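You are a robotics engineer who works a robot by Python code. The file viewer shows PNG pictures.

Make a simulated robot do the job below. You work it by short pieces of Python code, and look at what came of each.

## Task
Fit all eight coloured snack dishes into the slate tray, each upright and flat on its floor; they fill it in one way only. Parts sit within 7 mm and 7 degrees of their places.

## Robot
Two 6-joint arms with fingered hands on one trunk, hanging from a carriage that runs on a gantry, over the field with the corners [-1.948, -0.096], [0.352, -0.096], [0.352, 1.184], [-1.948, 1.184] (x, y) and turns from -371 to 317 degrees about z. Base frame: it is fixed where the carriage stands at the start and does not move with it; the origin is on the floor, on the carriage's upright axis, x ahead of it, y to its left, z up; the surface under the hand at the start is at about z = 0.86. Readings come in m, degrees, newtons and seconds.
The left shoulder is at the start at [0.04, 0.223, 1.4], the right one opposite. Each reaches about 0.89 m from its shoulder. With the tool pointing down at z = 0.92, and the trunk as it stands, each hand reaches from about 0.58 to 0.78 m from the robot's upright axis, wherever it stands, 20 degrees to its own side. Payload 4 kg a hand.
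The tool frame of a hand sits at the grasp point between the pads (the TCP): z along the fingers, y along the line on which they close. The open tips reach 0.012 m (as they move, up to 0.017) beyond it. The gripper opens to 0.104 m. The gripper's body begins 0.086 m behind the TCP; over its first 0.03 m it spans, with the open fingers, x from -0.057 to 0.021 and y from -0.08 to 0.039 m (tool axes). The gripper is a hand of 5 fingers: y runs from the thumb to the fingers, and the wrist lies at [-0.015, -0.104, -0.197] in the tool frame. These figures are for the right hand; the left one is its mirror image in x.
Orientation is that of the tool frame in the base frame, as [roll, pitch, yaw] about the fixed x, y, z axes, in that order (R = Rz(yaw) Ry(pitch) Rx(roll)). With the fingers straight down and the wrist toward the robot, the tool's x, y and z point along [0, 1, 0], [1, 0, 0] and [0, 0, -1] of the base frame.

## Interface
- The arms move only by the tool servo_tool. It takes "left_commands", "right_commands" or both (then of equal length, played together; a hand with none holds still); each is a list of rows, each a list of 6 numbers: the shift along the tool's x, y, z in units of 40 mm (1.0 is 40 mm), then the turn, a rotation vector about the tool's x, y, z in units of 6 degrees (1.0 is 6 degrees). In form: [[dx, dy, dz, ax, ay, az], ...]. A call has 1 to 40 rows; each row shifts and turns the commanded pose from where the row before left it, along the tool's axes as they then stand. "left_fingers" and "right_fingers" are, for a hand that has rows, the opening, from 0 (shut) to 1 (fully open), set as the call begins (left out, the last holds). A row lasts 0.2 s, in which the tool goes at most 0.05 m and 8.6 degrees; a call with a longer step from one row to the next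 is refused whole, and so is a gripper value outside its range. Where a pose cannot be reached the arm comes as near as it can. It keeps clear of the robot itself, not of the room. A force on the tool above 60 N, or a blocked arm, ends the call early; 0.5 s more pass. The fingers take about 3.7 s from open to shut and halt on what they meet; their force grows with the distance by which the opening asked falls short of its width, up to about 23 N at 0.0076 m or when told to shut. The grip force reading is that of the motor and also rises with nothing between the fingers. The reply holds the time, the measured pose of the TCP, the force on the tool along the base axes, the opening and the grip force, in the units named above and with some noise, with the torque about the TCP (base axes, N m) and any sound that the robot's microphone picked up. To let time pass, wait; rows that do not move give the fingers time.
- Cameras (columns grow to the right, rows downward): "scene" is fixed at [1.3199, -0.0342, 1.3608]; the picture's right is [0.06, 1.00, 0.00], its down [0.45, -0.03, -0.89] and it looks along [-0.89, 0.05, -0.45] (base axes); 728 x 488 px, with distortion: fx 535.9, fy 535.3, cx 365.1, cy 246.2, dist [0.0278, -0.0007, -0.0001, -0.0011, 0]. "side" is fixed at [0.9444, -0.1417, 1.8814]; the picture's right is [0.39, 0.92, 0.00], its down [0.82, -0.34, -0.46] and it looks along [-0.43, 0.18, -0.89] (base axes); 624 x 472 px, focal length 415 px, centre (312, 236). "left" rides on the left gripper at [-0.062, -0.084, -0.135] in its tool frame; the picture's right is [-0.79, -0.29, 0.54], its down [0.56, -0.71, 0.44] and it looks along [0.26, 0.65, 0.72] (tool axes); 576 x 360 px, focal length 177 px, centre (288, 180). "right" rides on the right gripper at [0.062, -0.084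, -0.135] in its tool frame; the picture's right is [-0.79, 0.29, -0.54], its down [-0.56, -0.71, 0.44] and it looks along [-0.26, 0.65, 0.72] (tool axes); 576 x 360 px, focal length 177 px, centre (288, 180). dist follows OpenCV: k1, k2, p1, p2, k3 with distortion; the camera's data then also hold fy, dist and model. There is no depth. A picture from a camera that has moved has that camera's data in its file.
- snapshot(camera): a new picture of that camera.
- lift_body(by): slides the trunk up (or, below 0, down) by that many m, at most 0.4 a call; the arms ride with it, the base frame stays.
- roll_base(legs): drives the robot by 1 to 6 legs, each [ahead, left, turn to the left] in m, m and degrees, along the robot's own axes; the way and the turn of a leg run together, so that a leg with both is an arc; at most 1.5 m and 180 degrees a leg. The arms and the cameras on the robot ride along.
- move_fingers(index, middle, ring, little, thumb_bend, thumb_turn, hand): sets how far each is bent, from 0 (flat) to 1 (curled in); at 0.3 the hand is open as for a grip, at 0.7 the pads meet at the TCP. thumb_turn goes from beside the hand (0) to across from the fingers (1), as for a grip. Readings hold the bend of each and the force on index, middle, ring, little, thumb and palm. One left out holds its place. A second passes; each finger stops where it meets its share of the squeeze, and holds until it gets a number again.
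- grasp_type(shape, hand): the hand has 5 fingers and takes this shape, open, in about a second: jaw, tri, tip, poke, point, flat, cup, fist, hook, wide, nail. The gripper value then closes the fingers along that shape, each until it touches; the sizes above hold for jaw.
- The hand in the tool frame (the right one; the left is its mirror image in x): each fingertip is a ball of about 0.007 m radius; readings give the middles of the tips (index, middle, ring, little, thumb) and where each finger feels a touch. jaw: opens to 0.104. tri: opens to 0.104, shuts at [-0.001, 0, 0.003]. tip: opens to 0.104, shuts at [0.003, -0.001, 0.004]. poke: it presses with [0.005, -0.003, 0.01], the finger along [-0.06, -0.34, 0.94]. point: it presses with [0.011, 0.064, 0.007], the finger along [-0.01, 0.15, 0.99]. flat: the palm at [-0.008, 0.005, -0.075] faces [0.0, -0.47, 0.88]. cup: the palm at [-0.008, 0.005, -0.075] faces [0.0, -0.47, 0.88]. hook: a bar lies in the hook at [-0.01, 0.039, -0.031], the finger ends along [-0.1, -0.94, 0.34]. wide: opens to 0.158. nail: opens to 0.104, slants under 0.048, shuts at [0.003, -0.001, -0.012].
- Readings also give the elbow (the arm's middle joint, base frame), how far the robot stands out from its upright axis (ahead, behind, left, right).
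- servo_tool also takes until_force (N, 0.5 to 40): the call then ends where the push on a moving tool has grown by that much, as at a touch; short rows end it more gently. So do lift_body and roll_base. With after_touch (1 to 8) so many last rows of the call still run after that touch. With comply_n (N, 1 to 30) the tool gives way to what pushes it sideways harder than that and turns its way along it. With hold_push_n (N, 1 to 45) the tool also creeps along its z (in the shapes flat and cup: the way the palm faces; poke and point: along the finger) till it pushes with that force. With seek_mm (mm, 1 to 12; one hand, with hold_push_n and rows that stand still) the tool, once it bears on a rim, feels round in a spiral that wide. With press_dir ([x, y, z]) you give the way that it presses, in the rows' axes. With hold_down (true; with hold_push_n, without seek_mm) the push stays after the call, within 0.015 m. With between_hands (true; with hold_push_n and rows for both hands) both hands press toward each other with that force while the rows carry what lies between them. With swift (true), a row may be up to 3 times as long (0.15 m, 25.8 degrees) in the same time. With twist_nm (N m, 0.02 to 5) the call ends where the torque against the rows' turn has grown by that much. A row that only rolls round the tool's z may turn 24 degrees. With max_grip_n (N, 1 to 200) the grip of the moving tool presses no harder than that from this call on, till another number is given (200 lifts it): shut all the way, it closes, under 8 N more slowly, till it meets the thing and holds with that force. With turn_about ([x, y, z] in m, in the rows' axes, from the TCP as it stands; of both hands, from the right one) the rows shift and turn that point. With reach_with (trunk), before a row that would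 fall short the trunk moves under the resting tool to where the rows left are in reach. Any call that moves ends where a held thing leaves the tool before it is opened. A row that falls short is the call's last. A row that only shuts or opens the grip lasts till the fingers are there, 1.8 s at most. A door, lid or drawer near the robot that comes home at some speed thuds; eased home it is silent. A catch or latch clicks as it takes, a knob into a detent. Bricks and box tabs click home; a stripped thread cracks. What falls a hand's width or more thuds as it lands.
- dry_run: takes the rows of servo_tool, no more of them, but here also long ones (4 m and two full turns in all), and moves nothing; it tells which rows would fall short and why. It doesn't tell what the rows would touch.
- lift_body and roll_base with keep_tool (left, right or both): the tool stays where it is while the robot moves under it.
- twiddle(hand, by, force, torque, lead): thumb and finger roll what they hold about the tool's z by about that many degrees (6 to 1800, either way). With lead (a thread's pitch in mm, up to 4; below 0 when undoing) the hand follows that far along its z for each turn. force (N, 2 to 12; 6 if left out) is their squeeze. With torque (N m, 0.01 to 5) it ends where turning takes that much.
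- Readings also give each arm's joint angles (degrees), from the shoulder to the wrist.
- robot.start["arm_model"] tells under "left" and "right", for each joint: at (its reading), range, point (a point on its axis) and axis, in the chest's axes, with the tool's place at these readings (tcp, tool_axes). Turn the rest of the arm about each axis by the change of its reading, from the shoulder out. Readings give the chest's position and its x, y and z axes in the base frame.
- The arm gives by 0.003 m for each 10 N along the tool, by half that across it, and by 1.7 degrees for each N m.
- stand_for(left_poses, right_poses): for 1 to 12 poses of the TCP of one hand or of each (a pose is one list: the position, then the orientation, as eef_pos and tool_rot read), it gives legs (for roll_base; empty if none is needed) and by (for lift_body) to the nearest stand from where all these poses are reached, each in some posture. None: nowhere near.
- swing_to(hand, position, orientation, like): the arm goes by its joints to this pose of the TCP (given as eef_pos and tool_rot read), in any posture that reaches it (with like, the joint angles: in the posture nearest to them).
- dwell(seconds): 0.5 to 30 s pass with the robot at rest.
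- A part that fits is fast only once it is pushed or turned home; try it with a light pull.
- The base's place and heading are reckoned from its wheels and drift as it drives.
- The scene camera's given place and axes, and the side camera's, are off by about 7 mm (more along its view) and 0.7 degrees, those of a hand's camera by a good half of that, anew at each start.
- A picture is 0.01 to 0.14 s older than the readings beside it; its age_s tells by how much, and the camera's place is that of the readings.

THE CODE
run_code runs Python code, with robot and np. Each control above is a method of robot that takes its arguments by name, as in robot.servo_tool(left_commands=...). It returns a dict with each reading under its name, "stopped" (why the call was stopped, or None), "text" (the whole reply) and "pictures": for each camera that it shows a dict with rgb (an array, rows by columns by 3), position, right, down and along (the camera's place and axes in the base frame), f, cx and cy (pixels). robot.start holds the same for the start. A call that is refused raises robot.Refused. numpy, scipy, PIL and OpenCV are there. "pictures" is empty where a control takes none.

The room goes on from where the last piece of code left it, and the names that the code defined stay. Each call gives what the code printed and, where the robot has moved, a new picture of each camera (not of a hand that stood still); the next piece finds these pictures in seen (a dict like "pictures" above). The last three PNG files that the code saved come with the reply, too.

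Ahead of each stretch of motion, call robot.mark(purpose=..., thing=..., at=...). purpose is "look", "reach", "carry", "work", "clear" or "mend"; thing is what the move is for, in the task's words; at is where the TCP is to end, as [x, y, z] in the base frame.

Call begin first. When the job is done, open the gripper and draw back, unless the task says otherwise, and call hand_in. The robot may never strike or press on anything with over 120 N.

Request:
begin()

```text
The code runs in /workdir/runs/start0.
time_s: 0.0
left_eef_pos: [0.5919, 0.4249, 1.1094]
left_tool_rot: [179.9, 0.0, 90.0]
left_wrist_force: [0.1, 0.0, 0.5]
left_ft_torque: [0.0, 0.0, 0.0]
left_opening: 0.1036
left_gripper_force: 0.0
left_shape: jaw
left_bend: [0.3, 0.3, 0.3, 0.3, 0.3, 0.98]
left_finger forces: [0.0, 0.0, 0.0, 0.0, 0.1, 0.0]
left_fingertips: [[-0.0119, 0.0582, 0.0034], [0.0096, 0.059, 0.0043], [0.0309, 0.058, -0.0006], [0.0541, 0.0559, -0.0175], [-0.0002, -0.0591, 0.0015]]
left_joint angles: [29.6, 27.0, 0.0, 96.5, 26.8, -88.4, 2.9]
left_elbow: [0.2171, 0.3787, 1.1484]
right_eef_pos: [0.4944, -0.3999, 1.1105]
right_tool_rot: [180.0, 0.0, 90.1]
right_wrist_force: [0.7, -0.4, 0.2]
right_ft_torque: [-0.02, -0.01, -0.02]
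right_opening: 0.1036
right_gripper_force: 0.1
right_shape: jaw
right_bend: [0.3, 0.3, 0.3, 0.3, 0.3, 0.98]
right_finger forces: [0.1, 0.0, 0.0, 0.0, 0.0, 0.1]
right_fingertips: [[0.011, 0.0578, 0.0034], [-0.0104, 0.0591, 0.0044], [-0.0299, 0.0591, 0.0005], [-0.0552, 0.0546, -0.0176], [-0.0002, -0.059, 0.0019]]
right_joint angles: [10.1, 39.4, 0.0, 121.3, 34.5, -88.4, 19.2]
right_elbow: [0.1167, -0.4401, 1.1446]
trunk travel left (down, up): [-0.573, 0.227]
robot x, y, heading: [-0.0021, -0.0011, -0.1]
stands out: [0.668, 0.094, 0.487, 0.519]
chest position: [0.0004, 0.0006, 1.3996]
chest axes: [[1.0, 0.0, 0.0], [0.0, 1.0, 0.0], [0.0, 0.0, 1.0]]
at 0 s; pictures: scene, right, left, side
```

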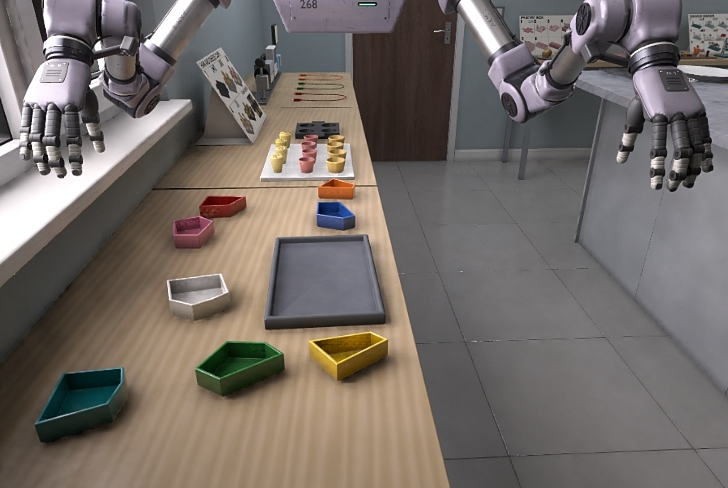

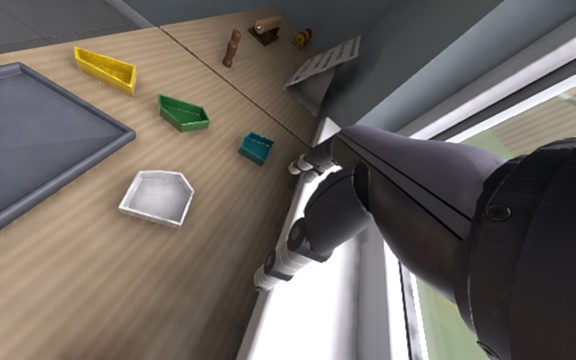

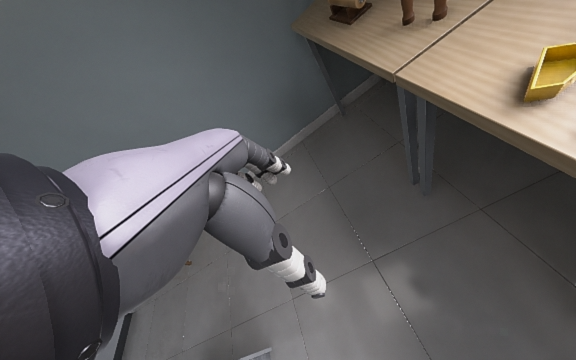

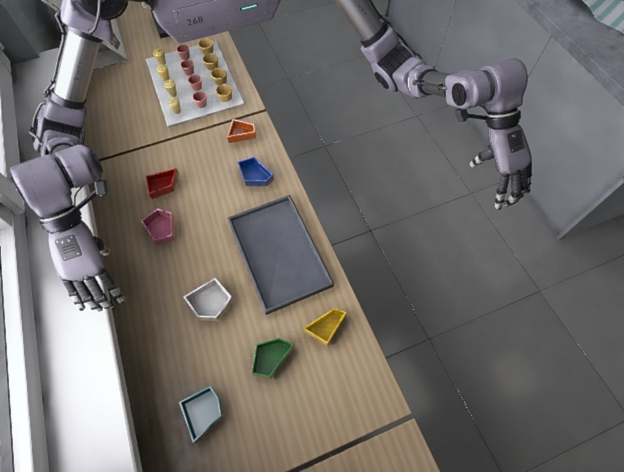

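```python
import json
from PIL import Image
S=robot.start
print(S.keys())
for k,v in S['pictures'].items():
    print(k,{a:(b if a!='rgb' else b.shape) for a,b in v.items()})
print(json.dumps(S['arm_model'],default=str))
Image.fromarray(S['pictures']['scene']['rgb']).crop((0,150,460,470)).resize((1610,1120),Image.LANCZOS).save('a.png')
Image.fromarray(S['pictures']['side']['rgb']).crop((110,100,390,460)).resize((1120,1440),Image.LANCZOS).save('b.png')
```

```text
dict_keys(['stopped', 'text', 'time_s', 'left_eef_pos', 'left_tool_rot', 'left_wrist_force', 'left_ft_torque', 'left_opening', 'left_gripper_force', 'left_shape', 'left_bend', 'left_finger forces', 'left_fingertips', 'left_joint angles', 'left_elbow', 'right_eef_pos', 'right_tool_rot', 'right_wrist_force', 'right_ft_torque', 'right_opening', 'right_gripper_force', 'right_shape', 'right_bend', 'right_finger forces', 'right_fingertips', 'right_joint angles', 'right_elbow', 'trunk travel left (down, up)', 'robot x, y, heading', 'stands out', 'chest position', 'chest axes', 'pictures', 'arm_model'])
scene {'position': array([ 1.3199, -0.0342,  1.3608]), 'right': array([0.0591, 0.9983, 0.    ]), 'down': array([ 0.4479, -0.0265, -0.8937]), 'along': array([-0.8921,  0.0528, -0.4487]), 'f': 535.9, 'cx': 365.1, 'cy': 246.2, 'fy': 535.3, 'dist': array([ 0.0278, -0.0007, -0.0001, -0.0011,  0.    ]), 'model': 'radial', 'age_s': 0.035, 'rgb': (488, 728, 3)}
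right {'position': array([ 0.4092, -0.3382,  1.245 ]), 'right': array([ 0.2894, -0.7882,  0.543 ]), 'down': array([-0.7051, -0.5593, -0.436 ]), 'along': array([ 0.6473, -0.2568, -0.7176]), 'f': 177.0, 'cx': 288.0, 'cy': 180.0, 'age_s': 0.026, 'rgb': (360, 576, 3)}
left {'position': array([0.5091, 0.3631, 1.244 ]), 'right': array([-0.2882, -0.7893, -0.5422]), 'down': array([-0.7054,  0.5579, -0.4372]), 'along': array([ 0.6475,  0.2564, -0.7176]), 'f': 177.0, 'cx': 288.0, 'cy': 180.0, 'age_s': 0.04, 'rgb': (360, 576, 3)}
side {'position': array([ 0.9444, -0.1417,  1.8814]), 'right': array([0.3861, 0.9225, 0.    ]), 'down': array([ 0.8174, -0.3421, -0.4635]), 'along': array([-0.4276,  0.179 , -0.8861]), 'f': 415.2, 'cx': 312.0, 'cy': 236.0, 'age_s': 0.038, 'rgb': (472, 624, 3)}
{"left": {"at": [29.64, 27.02, 0.0, 96.49, 26.78, -88.42, 2.94], "range": [[-66.0, 170.0], [-23.0, 147.0], [0.0, 0.0], [2.0, 144.0], [-164.0, 164.0], [-115.0, 115.0], [-172.0, 172.0]], "point": [[0.04, 0.1524, 0.0], [0.04, 0.223, 0.0], [0.0855, 0.2699, -0.0799], [0.2179, 0.3793, -0.2515], [0.3146, 0.3879, -0.2159], [0.4881, 0.4396, -0.0924], [0.5212, 0.4396, -0.1363]], "axis": [[0.0, -1.0, 0.0], [0.8692, 0.0, 0.4945], [0.0, 0.0, 0.0], [0.2246, -0.8909, -0.3948], [-0.8138, 0.0513, -0.5788], [-0.041, -0.9987, -0.031], [-0.6018, -0.0001, 0.7986]], "slides": [false, false, false, false, false, false, false], "tcp": [0.5925, 0.4246, -0.2896], "tool_axes": [[0.0, 1.0, 0.0001], [1.0, 0.0, 0.0], [0.0, 0.0001, -1.0]]}, "right": {"at": [10.14, 39.42, 0.0, 121.3, 34.52, -88.42, 19.24], "range": [[-66.0, 170.0], [-23.0, 147.0], [0.0, 0.0], [2.0, 144.0], [-164.0, 164.0], [-115.0, 115.0], [-172.0, 172.0]], "point": [[0.04, -0.1523, 0.0], [0.04, -0.223, 0.0], [0.054, -0.2886, -0.0785], [0.1166, -0.4415, -0.2563], [0.2117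, -0.4253, -0.2193], [0.39, -0.4151, -0.0923], [0.4231, -0.4151, -0.1362]], "axis": [[0.0, -1.0, 0.0], [-0.9844, 0.0, -0.1761], [0.0, 0.0, 0.0], [-0.1118, -0.7725, 0.6251], [0.7704, 0.33, 0.5455], [0.2635, -0.944, 0.1988], [0.6015, -0.0003, -0.7989]], "slides": [false, false, false, false, false, false, false], "tcp": [0.4944, -0.4002, -0.2896], "tool_axes": [[-0.0003, 1.0, -0.0006], [1.0, 0.0003, -0.0004], [-0.0004, -0.0006, -1.0]]}}
at 0 s; pictures: a.png, b.png
```

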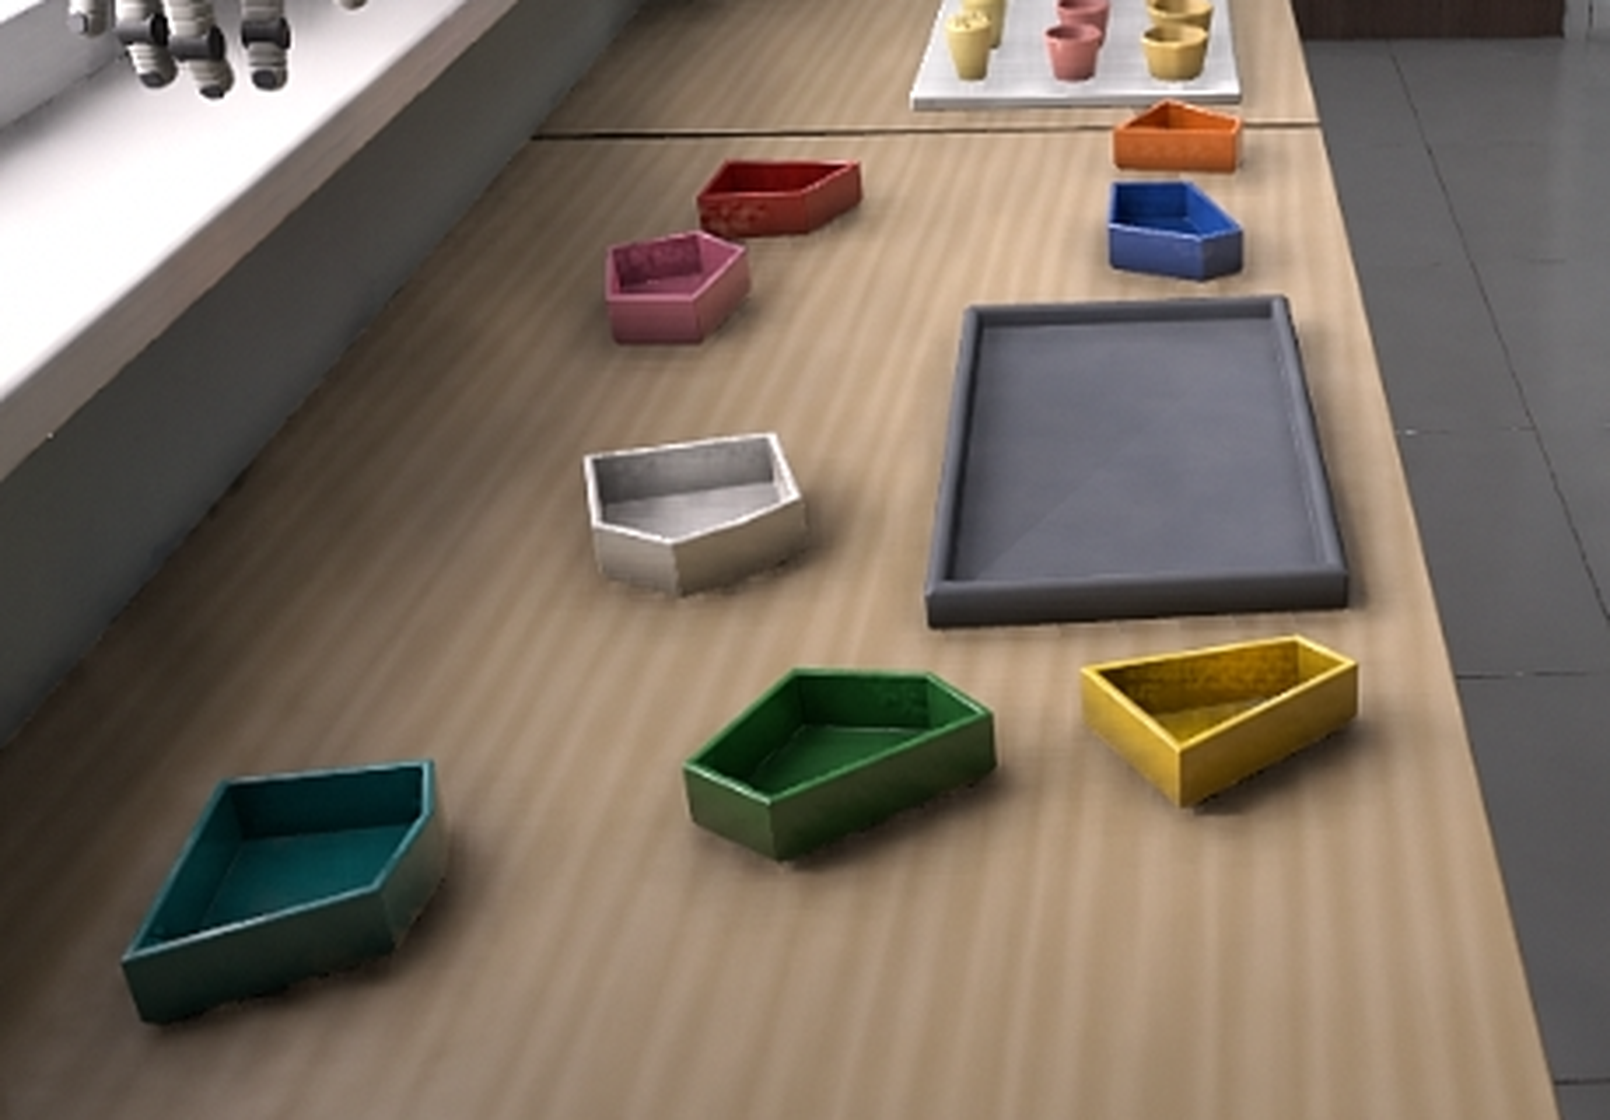

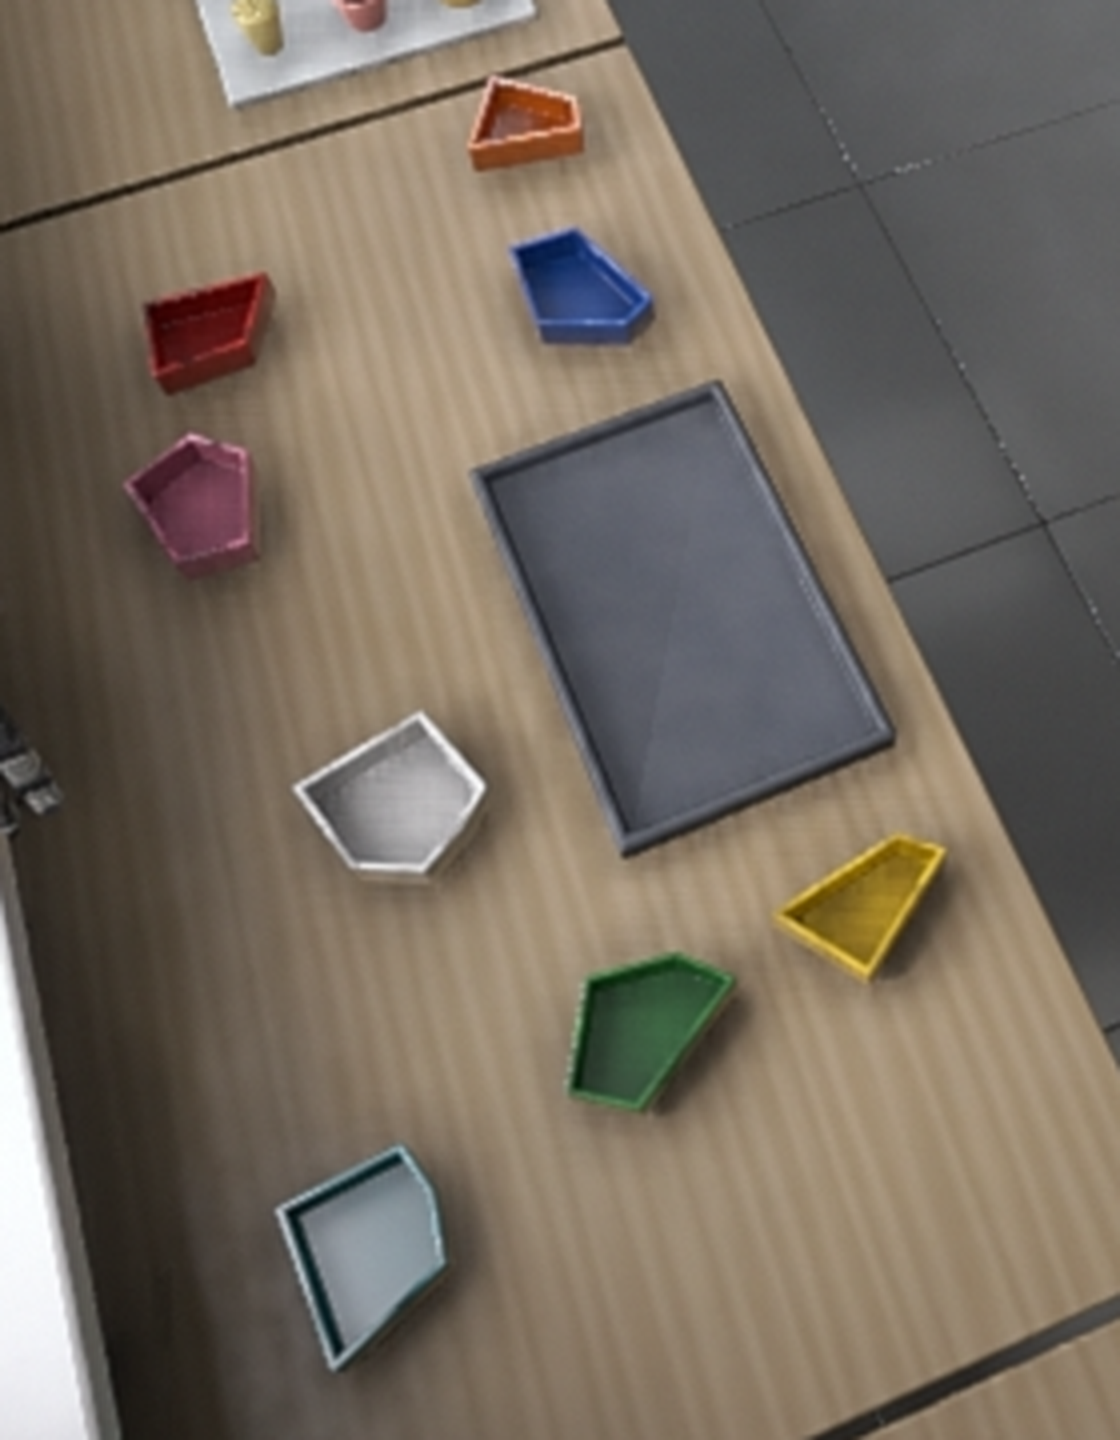

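```python
import cv2
from scipy.spatial.transform import Rotation as Rot
def snap(cam,n=6):
    ims=[];p=None
    for i in range(n):
        r=robot.snapshot(camera=cam); p=r['pictures'][cam]; ims.append(p['rgb'].astype(np.float32))
    p=dict(p); p['rgb']=np.mean(ims,0); p['sd']=np.std(ims,0).mean(); return p
P0={c:snap(c,8) for c in ['scene','side','right','left']}
for c in P0: print(c,P0[c]['sd'],P0[c]['position'])
def camR(p): return np.array([p['right'],p['down'],p['along']],float)
def proj(p,X):
    X=np.atleast_2d(np.array(X,float)); q=(X-p['position'])@camR(p).T
    x=q[:,0]/q[:,2]; y=q[:,1]/q[:,2]
    if 'dist' in p:
        k1,k2,p1,p2,k3=p['dist']; r2=x*x+y*y; s=1+k1*r2+k2*r2**2+k3*r2**3
        x,y=x*s+2*p1*x*y+p2*(r2+2*x*x), y*s+p1*(r2+2*y*y)+2*p2*x*y
    return np.c_[p['cx']+p['f']*x, p['cy']+p.get('fy',p['f'])*y]
def ray(p,uv):
    uv=np.atleast_2d(np.array(uv,float))
    if 'dist' in p:
        K=np.array([[p['f'],0,p['cx']],[0,p['fy'],p['cy']],[0,0,1]])
        xy=cv2.undistortPoints(uv.reshape(-1,1,2),K,np.array(p['dist'])).reshape(-1,2)
    else: xy=(uv-[p['cx'],p['cy']])/p['f']
    return np.c_[xy,np.ones(len(xy))]@camR(p)
def onz(p,uv,z):
    d=ray(p,uv); t=(z-p['position'][2])/d[:,2]; return p['position']+d*t[:,None]
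def crop(p,u0,v0,w,h,s,gamma=1.0):
    im=np.clip(p['rgb'],0,255).astype(np.float32)
    # continuous coords: pixel centre i is at u=i
    M=np.array([[s,0,-u0*s],[0,s,-v0*s]],float)
    o=cv2.warpAffine(im,M,(int(w*s),int(h*s)),flags=cv2.INTER_CUBIC)
    o=(255*(np.clip(o,0,255)/255)**gamma).astype(np.uint8)
    return np.ascontiguousarray(o)
def grid(o,u0,v0,s,step=10):
    H,W=o.shape[:2]
    for u in range(int(np.ceil(u0/step))*step,int(u0+W/s)+1,step):
        x=int((u-u0)*s); cv2.line(o,(x,0),(x,8),(255,255,255),1); cv2.putText(o,str(u),(x-12,20),0,0.4,(255,255,255),1)
        for v in range(int(np.ceil(v0/step))*step,int(v0+H/s)+1,step):
            cv2.circle(o,(x,int((v-v0)*s)),1,(0,255,255),-1)
    for v in range(int(np.ceil(v0/step))*step,int(v0+H/s)+1,step):
        y=int((v-v0)*s); cv2.putText(o,str(v),(0,y+4),0,0.4,(255,255,255),1)
    return o
# rough corners (top rim, outer)
sd={'orange':[(494,76),(575,95),(582,124),(469,152)],
'blue':[(511,249),(577,229),(652,297),(631,324),(540,324)],
'red':[(144,305),(268,273),(248,343),(160,376)],
'pink':[(124,486),(190,433),(248,446),(252,542),(182,563)],
'white':[(294,790),(421,712),(487,787),(428,872),(353,869)],
'yellow':[(775,916),(897,835),(946,847),(868,977)],
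'green':[(584,981),(674,953),(736,977),(642,1108),(568,1095)],
'teal':[(277,1212),(402,1145),(432,1190),(444,1264),(335,1370)]}
sc={'orange':[(1167,101),(1238,113),(1238,133),(1115,135)],
'blue':[(1110,182),(1192,180),(1243,230),(1202,238),(1108,226)],
'red':[(724,161),(860,161),(805,193),(697,196)],
'pink':[(608,245),(700,230),(748,254),(696,298),(607,296)],
'white':[(583,457),(775,433),(802,497),(675,544),(592,524)],
'yellow':[(1081,668),(1298,635),(1358,662),(1182,749)],
'green':[(792,669),(931,672),(994,711),(772,802),(683,767)],
'teal':[(220,781),(433,760),(433,815),(381,893),(122,962)]}
sd={k:(np.array(v)+.5)/4-.5+[110,100] for k,v in sd.items()}
sc={k:(np.array(v)+.5)/3.5-.5+[0,150] for k,v in sc.items()}
def tri(obs):
    A=np.zeros((3,3));b=np.zeros(3)
    for p,uv in obs:
        d=ray(p,uv)[0]; d/=np.linalg.norm(d); M=np.eye(3)-np.outer(d,d); A+=M; b+=M@p['position']
    X=np.linalg.solve(A,b); return X,[np.round(proj(p,X)[0]-uv,1) for p,uv in obs]
np.set_printoptions(precision=4,suppress=True,linewidth=150)
for k in sd:
    for a,b in zip(sd[k],sc[k]):
        print(k,*tri([(P0['side'],a),(P0['scene'],b)]))
```

```text
scene 0.69292307 [ 1.3199 -0.0342  1.3608]
side 0.69003415 [ 0.9444 -0.1417  1.8814]
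right 2.8963654 [ 0.4092 -0.3382  1.245 ]
left 3.7400813 [0.5091 0.3631 1.244 ]
orange [-0.0067 -0.025   0.8963] [array([-4. ,  2.2]), array([ 5.4, -1.3])]
orange [0.0433 0.0257 0.904 ] [array([-4.1,  2.2]), array([ 5.5, -1.4])]
orange [0.0664 0.0236 0.897 ] [array([-3.8,  2. ]), array([ 5.1, -1.3])]
orange [ 0.056  -0.064   0.8932] [array([-3.6,  2. ]), array([ 4.9, -1.1])]
blue [ 0.1624 -0.0643  0.9001] [array([-4. ,  2.2]), array([ 5.7, -1.3])]
blue [ 0.1631 -0.012   0.9003] [array([-3.5,  1.9]), array([ 4.9, -1.1])]
blue [0.2396 0.0185 0.8966] [array([-3.6,  1.9]), array([ 5.2, -1.2])]
blue [ 0.2596 -0.0059  0.9009] [array([-4.1,  2.2]), array([ 6. , -1.4])]
blue [ 0.2328 -0.0649  0.8986] [array([-3.8,  2.2]), array([ 5.6, -1.3])]
red [ 0.1082 -0.3243  0.8989] [array([-4.2,  2.6]), array([ 6., -1.])]
red [ 0.1148 -0.2338  0.8996] [array([-3.9,  2.3]), array([ 5.5, -1. ])]
red [ 0.1691 -0.2618  0.8989] [array([-3.9,  2.4]), array([ 5.6, -1. ])]
red [ 0.1752 -0.327   0.901 ] [array([-4.5,  2.8]), array([ 6.6, -1.1])]
pink [ 0.2533 -0.3661  0.9011] [array([-3.6,  2.4]), array([ 5.6, -0.8])]
pink [ 0.2276 -0.3165  0.899 ] [array([-3.9,  2.5]), array([ 5.8, -1. ])]
pink [ 0.2481 -0.2837  0.8913] [array([-4. ,  2.6]), array([ 6.2, -1.1])]
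pink [ 0.3282 -0.2974  0.8997] [array([-3.9,  2.6]), array([ 6.2, -1.1])]
pink [ 0.3283 -0.3449  0.9025] [array([-4.5,  3.1]), array([ 7.2, -1.2])]
white [ 0.5086 -0.3138  0.8999] [array([-3.6,  2.7]), array([ 6.5, -1.2])]
white [ 0.4879 -0.2266  0.8986] [array([-3.5,  2.4]), array([ 6. , -1.2])]
white [ 0.5522 -0.2028  0.8997] [array([-3.4,  2.4]), array([ 6.3, -1.3])]
white [ 0.5907 -0.252   0.9005] [array([-3.5,  2.7]), array([ 6.8, -1.4])]
white [ 0.5716 -0.2932  0.9006] [array([-3.5,  2.8]), array([ 6.8, -1.3])]
yellow [ 0.6954 -0.0683  0.9013] [array([-3.3,  2.2]), array([ 6.6, -1.5])]
yellow [0.6767 0.0201 0.9001] [array([-3.1,  1.7]), array([ 5.7, -1.3])]
yellow [0.6946 0.0442 0.8986] [array([-3.3,  1.7]), array([ 6.2, -1.4])]
yellow [ 0.7492 -0.0299  0.9012] [array([-2.8,  1.7]), array([ 5.6, -1.3])]
green [ 0.6884 -0.1852  0.9009] [array([-3.1,  2.4]), array([ 6.4, -1.4])]
green [ 0.6924 -0.1302  0.8996] [array([-2.8,  2. ]), array([ 5.7, -1.3])]
green [ 0.7198 -0.1022  0.9001] [array([-3.1,  2.1]), array([ 6.3, -1.5])]
green [ 0.7687 -0.1785  0.9008] [array([-3.2,  2.6]), array([ 7.2, -1.8])]
green [ 0.7461 -0.2151  0.9003] [array([-3.3,  2.8]), array([ 7.4, -1.8])]
teal [ 0.7441 -0.3821  0.9014] [array([-3.2,  3.3]), array([ 7.9, -1.7])]
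teal [ 0.7363 -0.3091  0.9007] [array([-3.2,  3. ]), array([ 7.5, -1.7])]
teal [ 0.765  -0.3004  0.8985] [array([-3. ,  2.9]), array([ 7.4, -1.7])]
teal [ 0.8039 -0.305   0.8981] [array([-2.9,  3. ]), array([ 7.6, -1.9])]
teal [ 0.8328 -0.3736  0.9009] [array([-3.3,  3.9]), array([ 9.8, -2.5])]
at 0 s; pictures: none, as the robot has not moved
```

```python
names=list(sd.keys())
def tiles(p,pts,w,h,s,ncol=4,gamma=0.8,step=10):
    T=[]
    for k in pts:
        c=np.mean(pts[k],0); u0=int(c[0]-w/2); v0=int(c[1]-h/2+2)
        T.append(grid(crop(p,u0,v0,w,h,s,gamma),u0,v0,s,step))
    while len(T)%ncol: T.append(T[0]*0)
    return np.vstack([np.hstack(T[i:i+ncol]) for i in range(0,len(T),ncol)])
Image.fromarray(tiles(P0['side'],sd,62,66,7)).save('a.png')
Image.fromarray(tiles(P0['scene'],{k:sc[k] for k in names[:4]},64,48,12,2)).save('b.png')
Image.fromarray(tiles(P0['scene'],{k:sc[k]+[0,6] for k in names[4:]},110,86,7,2)).save('c.png')
```

```text
at 0 s; pictures: a.png, b.png, c.png
```

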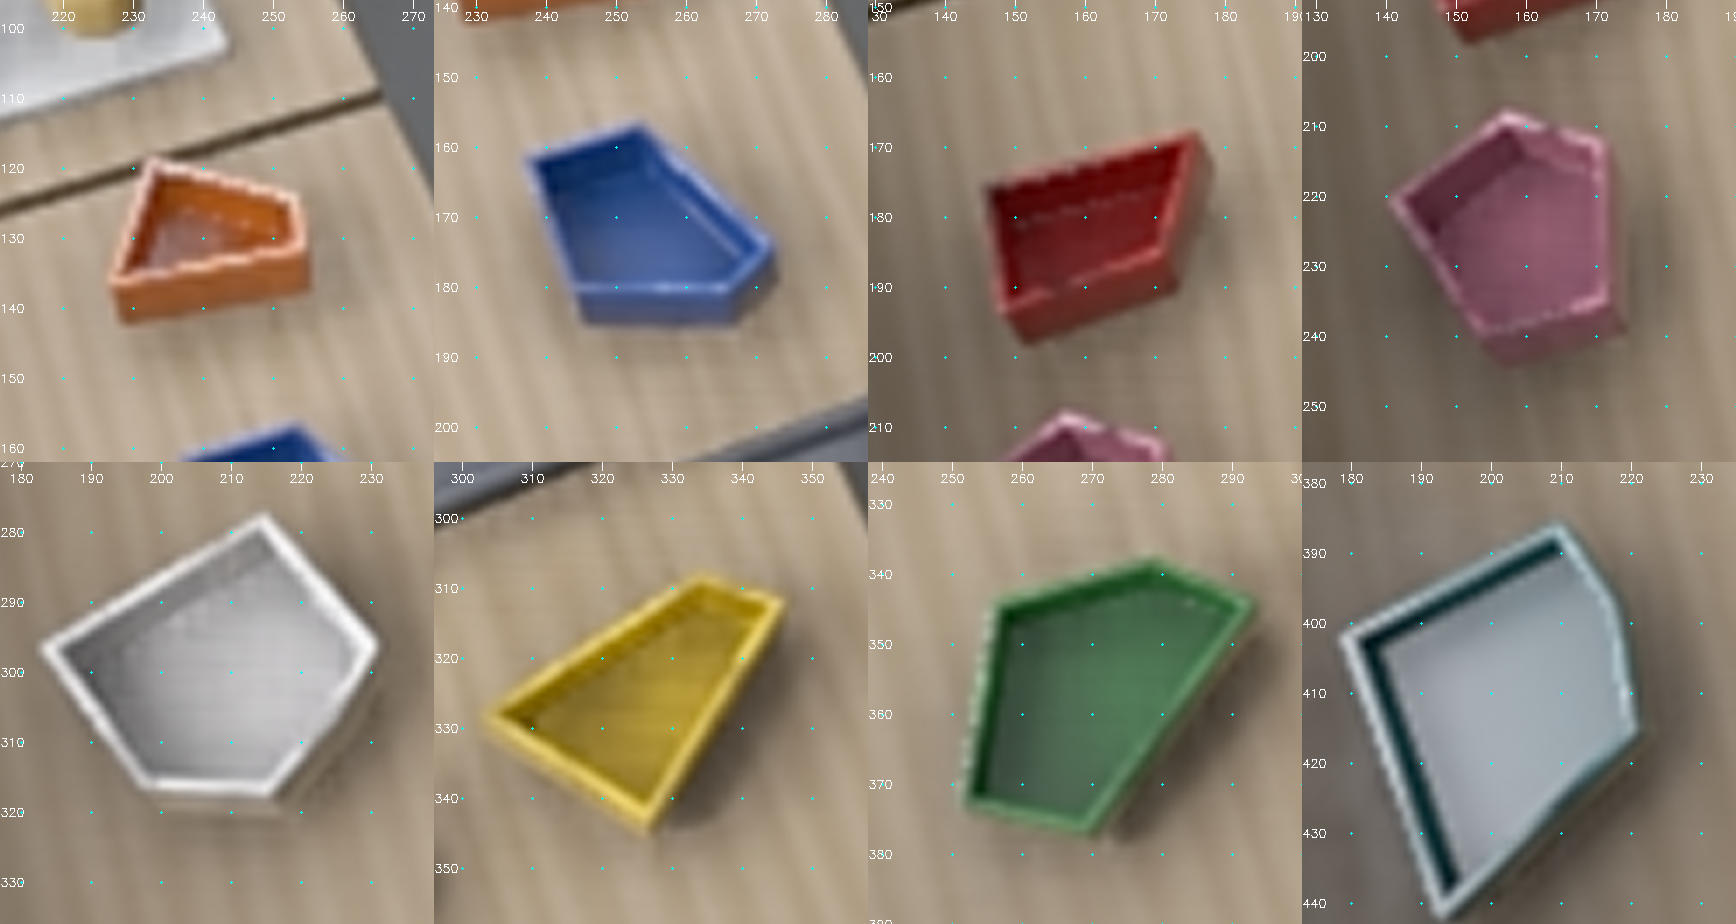

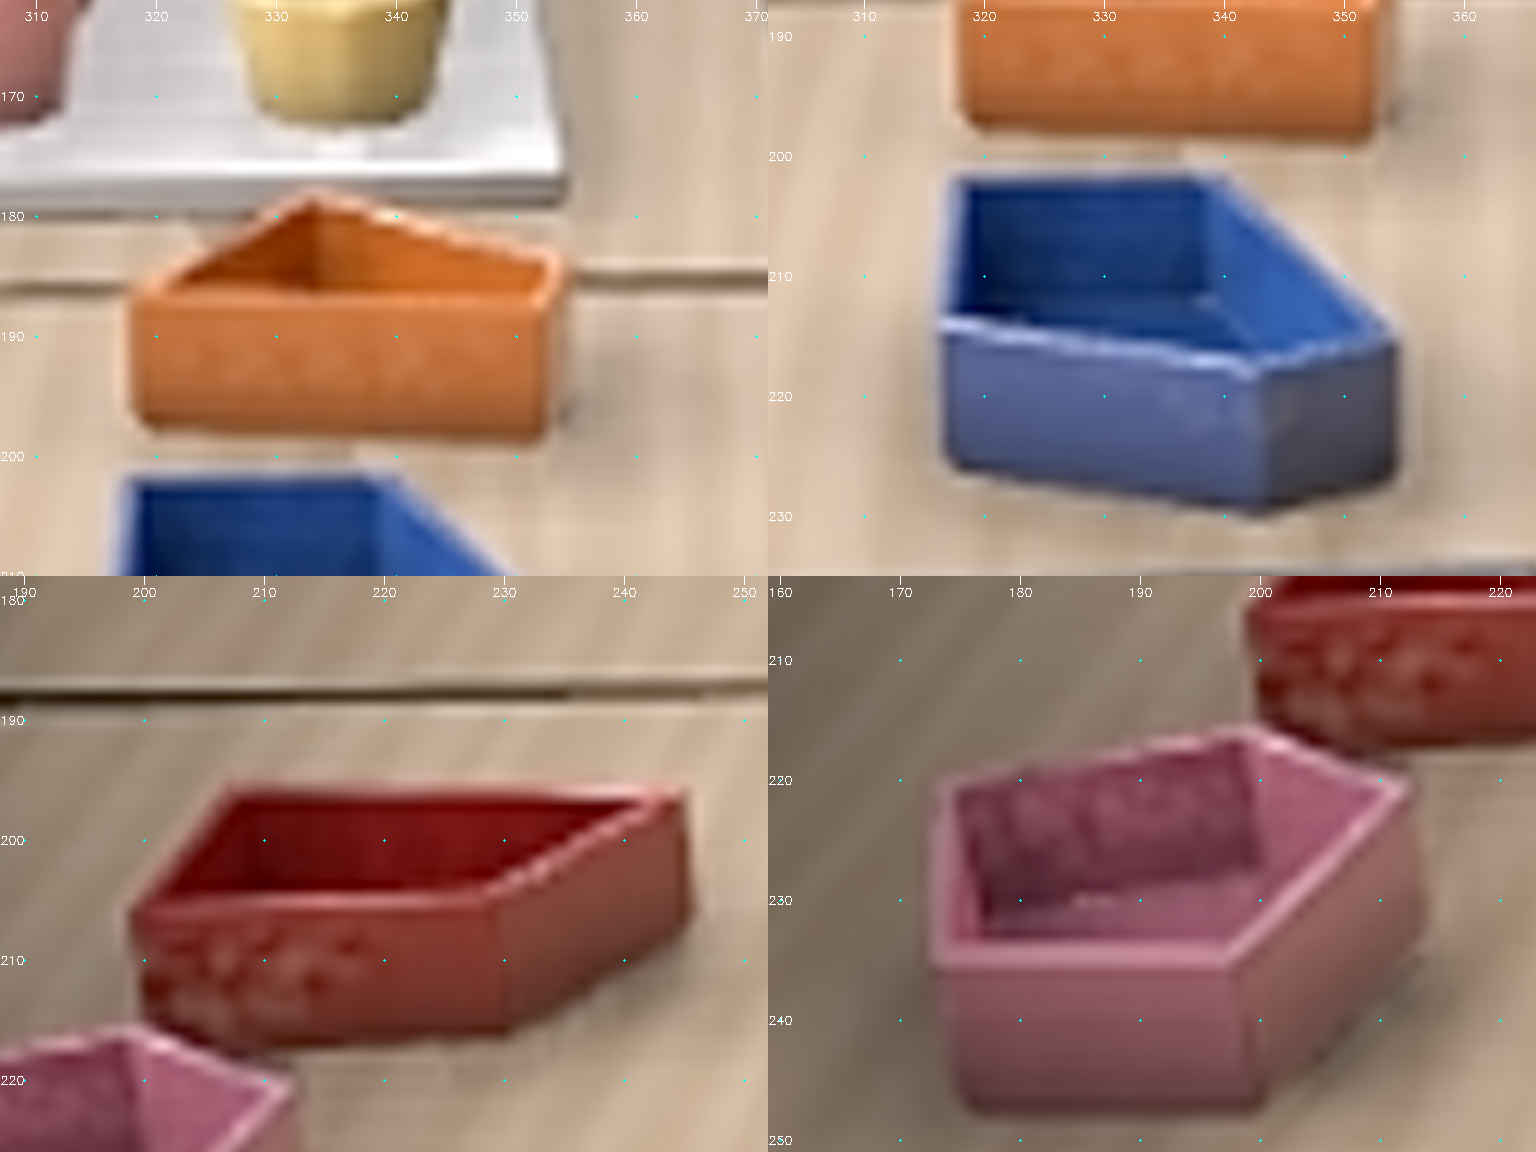

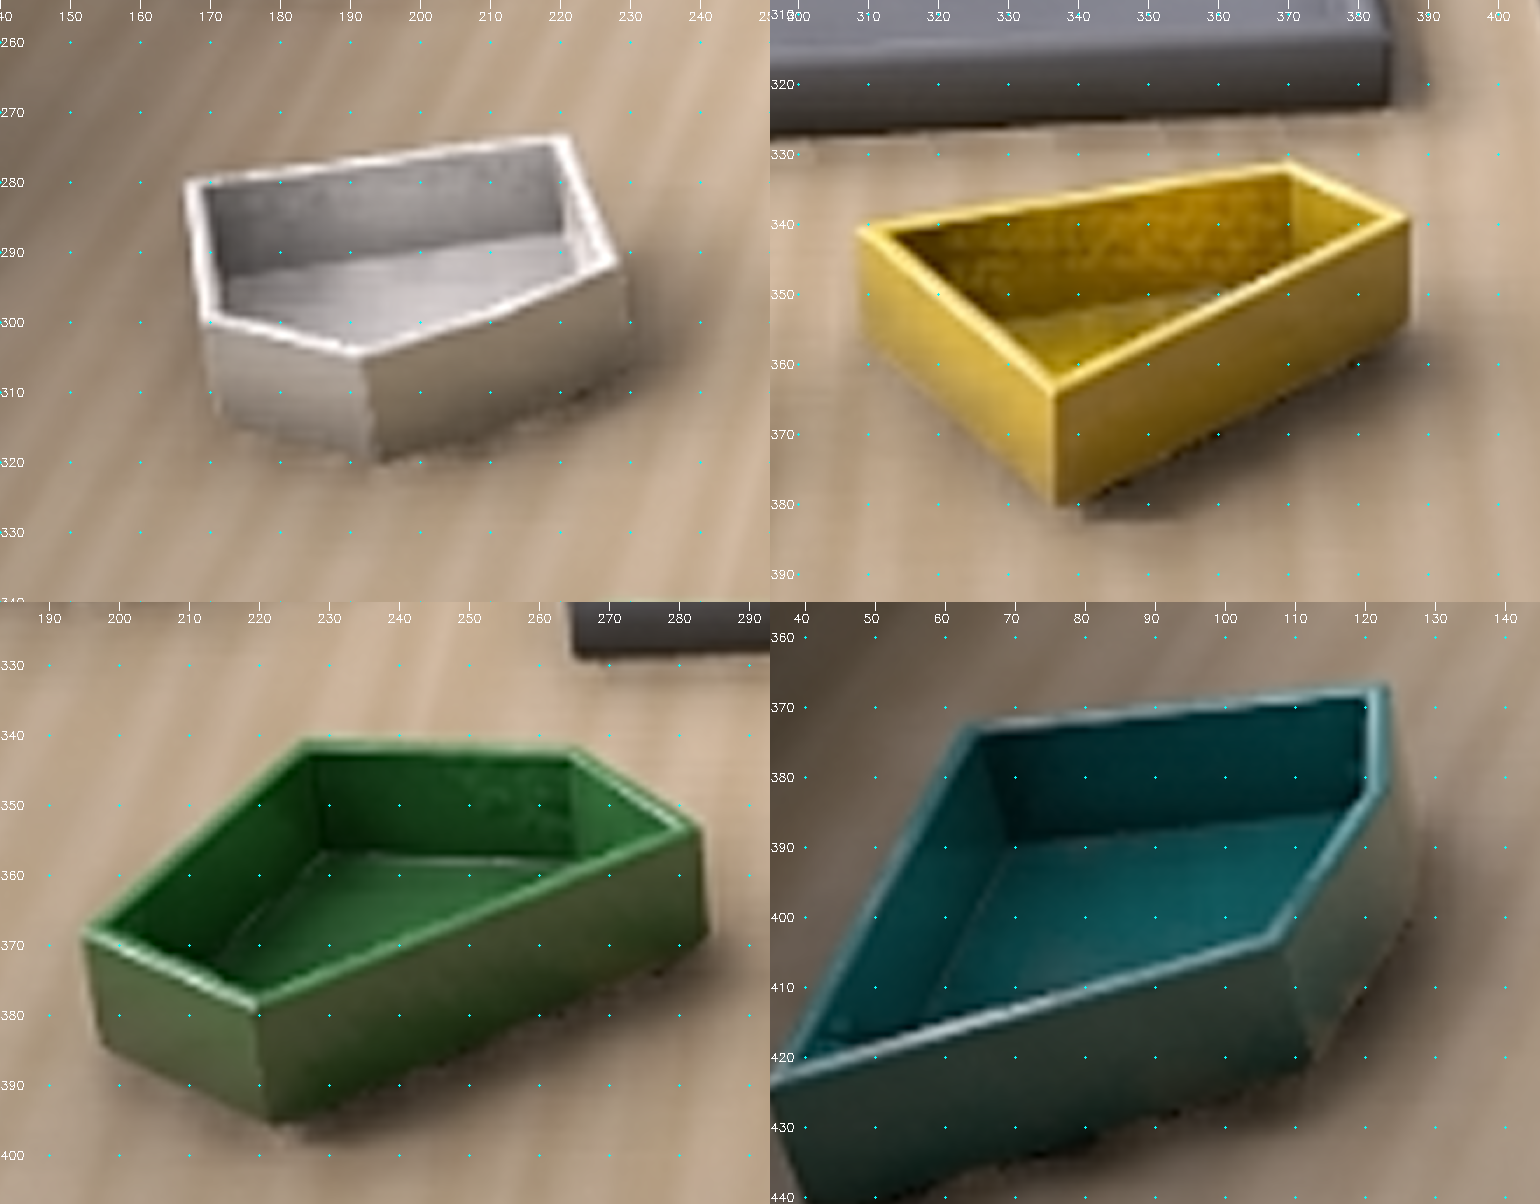

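```python
for nm,pts,w,h in [('side',sd,62,66),('sc1',{k:sc[k] for k in names[:4]},64,48),('sc2',{k:sc[k]+[0,6] for k in names[4:]},110,86)]:
    print(nm,{k:(int(np.mean(v,0)[0]-w/2),int(np.mean(v,0)[1]-h/2+2)) for k,v in pts.items()})
Image.fromarray(grid(crop(P0['right'],0,30,290,210,5.5,0.8),0,30,5.5,20)).save('a.png')
o1=grid(crop(P0['side'],220,188,120,130,7,0.7),220,188,7); o2=grid(crop(P0['scene'],258,215,135,130,7,0.7),258,215,7)
Image.fromarray(np.hstack([o1,o2])).save('b.png')
def toolR(r,h): return Rot.from_euler('xyz',r[h+'_tool_rot'],degrees=True).as_matrix()
def tips(r,h): return np.array(r[h+'_eef_pos'])+np.array(r[h+'_fingertips'])@toolR(r,h).T
T=[]
for c in ['scene','side']:
    row=[]
    for h in ['right','left']:
        uv=proj(P0[c],tips(S,h)); m=uv.mean(0); u0,v0=int(m[0]-55),int(m[1]-45)
        o=grid(crop(P0[c],u0,v0,110,80,7,0.8),u0,v0,7)
        for q in uv: cv2.circle(o,tuple(((q-[u0,v0])*7).astype(int).tolist()),4,(255,0,0),-1)
        row.append(o); print(c,h,u0,v0,uv.round(1).tolist())
    T.append(np.hstack(row))
Image.fromarray(np.vstack(T)).save('c.png')
```

```text
side {'orange': (211, 96), 'blue': (224, 139), 'red': (129, 149), 'pink': (128, 192), 'white': (177, 270), 'yellow': (296, 292), 'green': (238, 324), 'teal': (173, 377)}
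sc1 {'orange': (307, 162), 'blue': (302, 187), 'red': (188, 178), 'pink': (159, 203)}
sc2 {'white': (140, 254), 'yellow': (296, 308), 'green': (183, 321), 'teal': (35, 355)}
scene right 17 118 [[88.1, 171.6], [72.4, 172.8], [57.4, 170.4], [36.8, 157.4], [109.4, 147.7]]
scene left 621 130 [[663.6, 184.4], [679.3, 184.9], [695.2, 180.8], [714.7, 168.0], [629.2, 157.3]]
side right 44 248 [[117.4, 299.0], [106.7, 303.8], [95.6, 307.0], [77.0, 306.9], [101.0, 250.8]]
side left 444 145 [[493.2, 203.7], [501.5, 201.0], [510.2, 196.3], [521.8, 187.8], [468.8, 162.0]]
at 0 s; pictures: a.png, b.png, c.png
```

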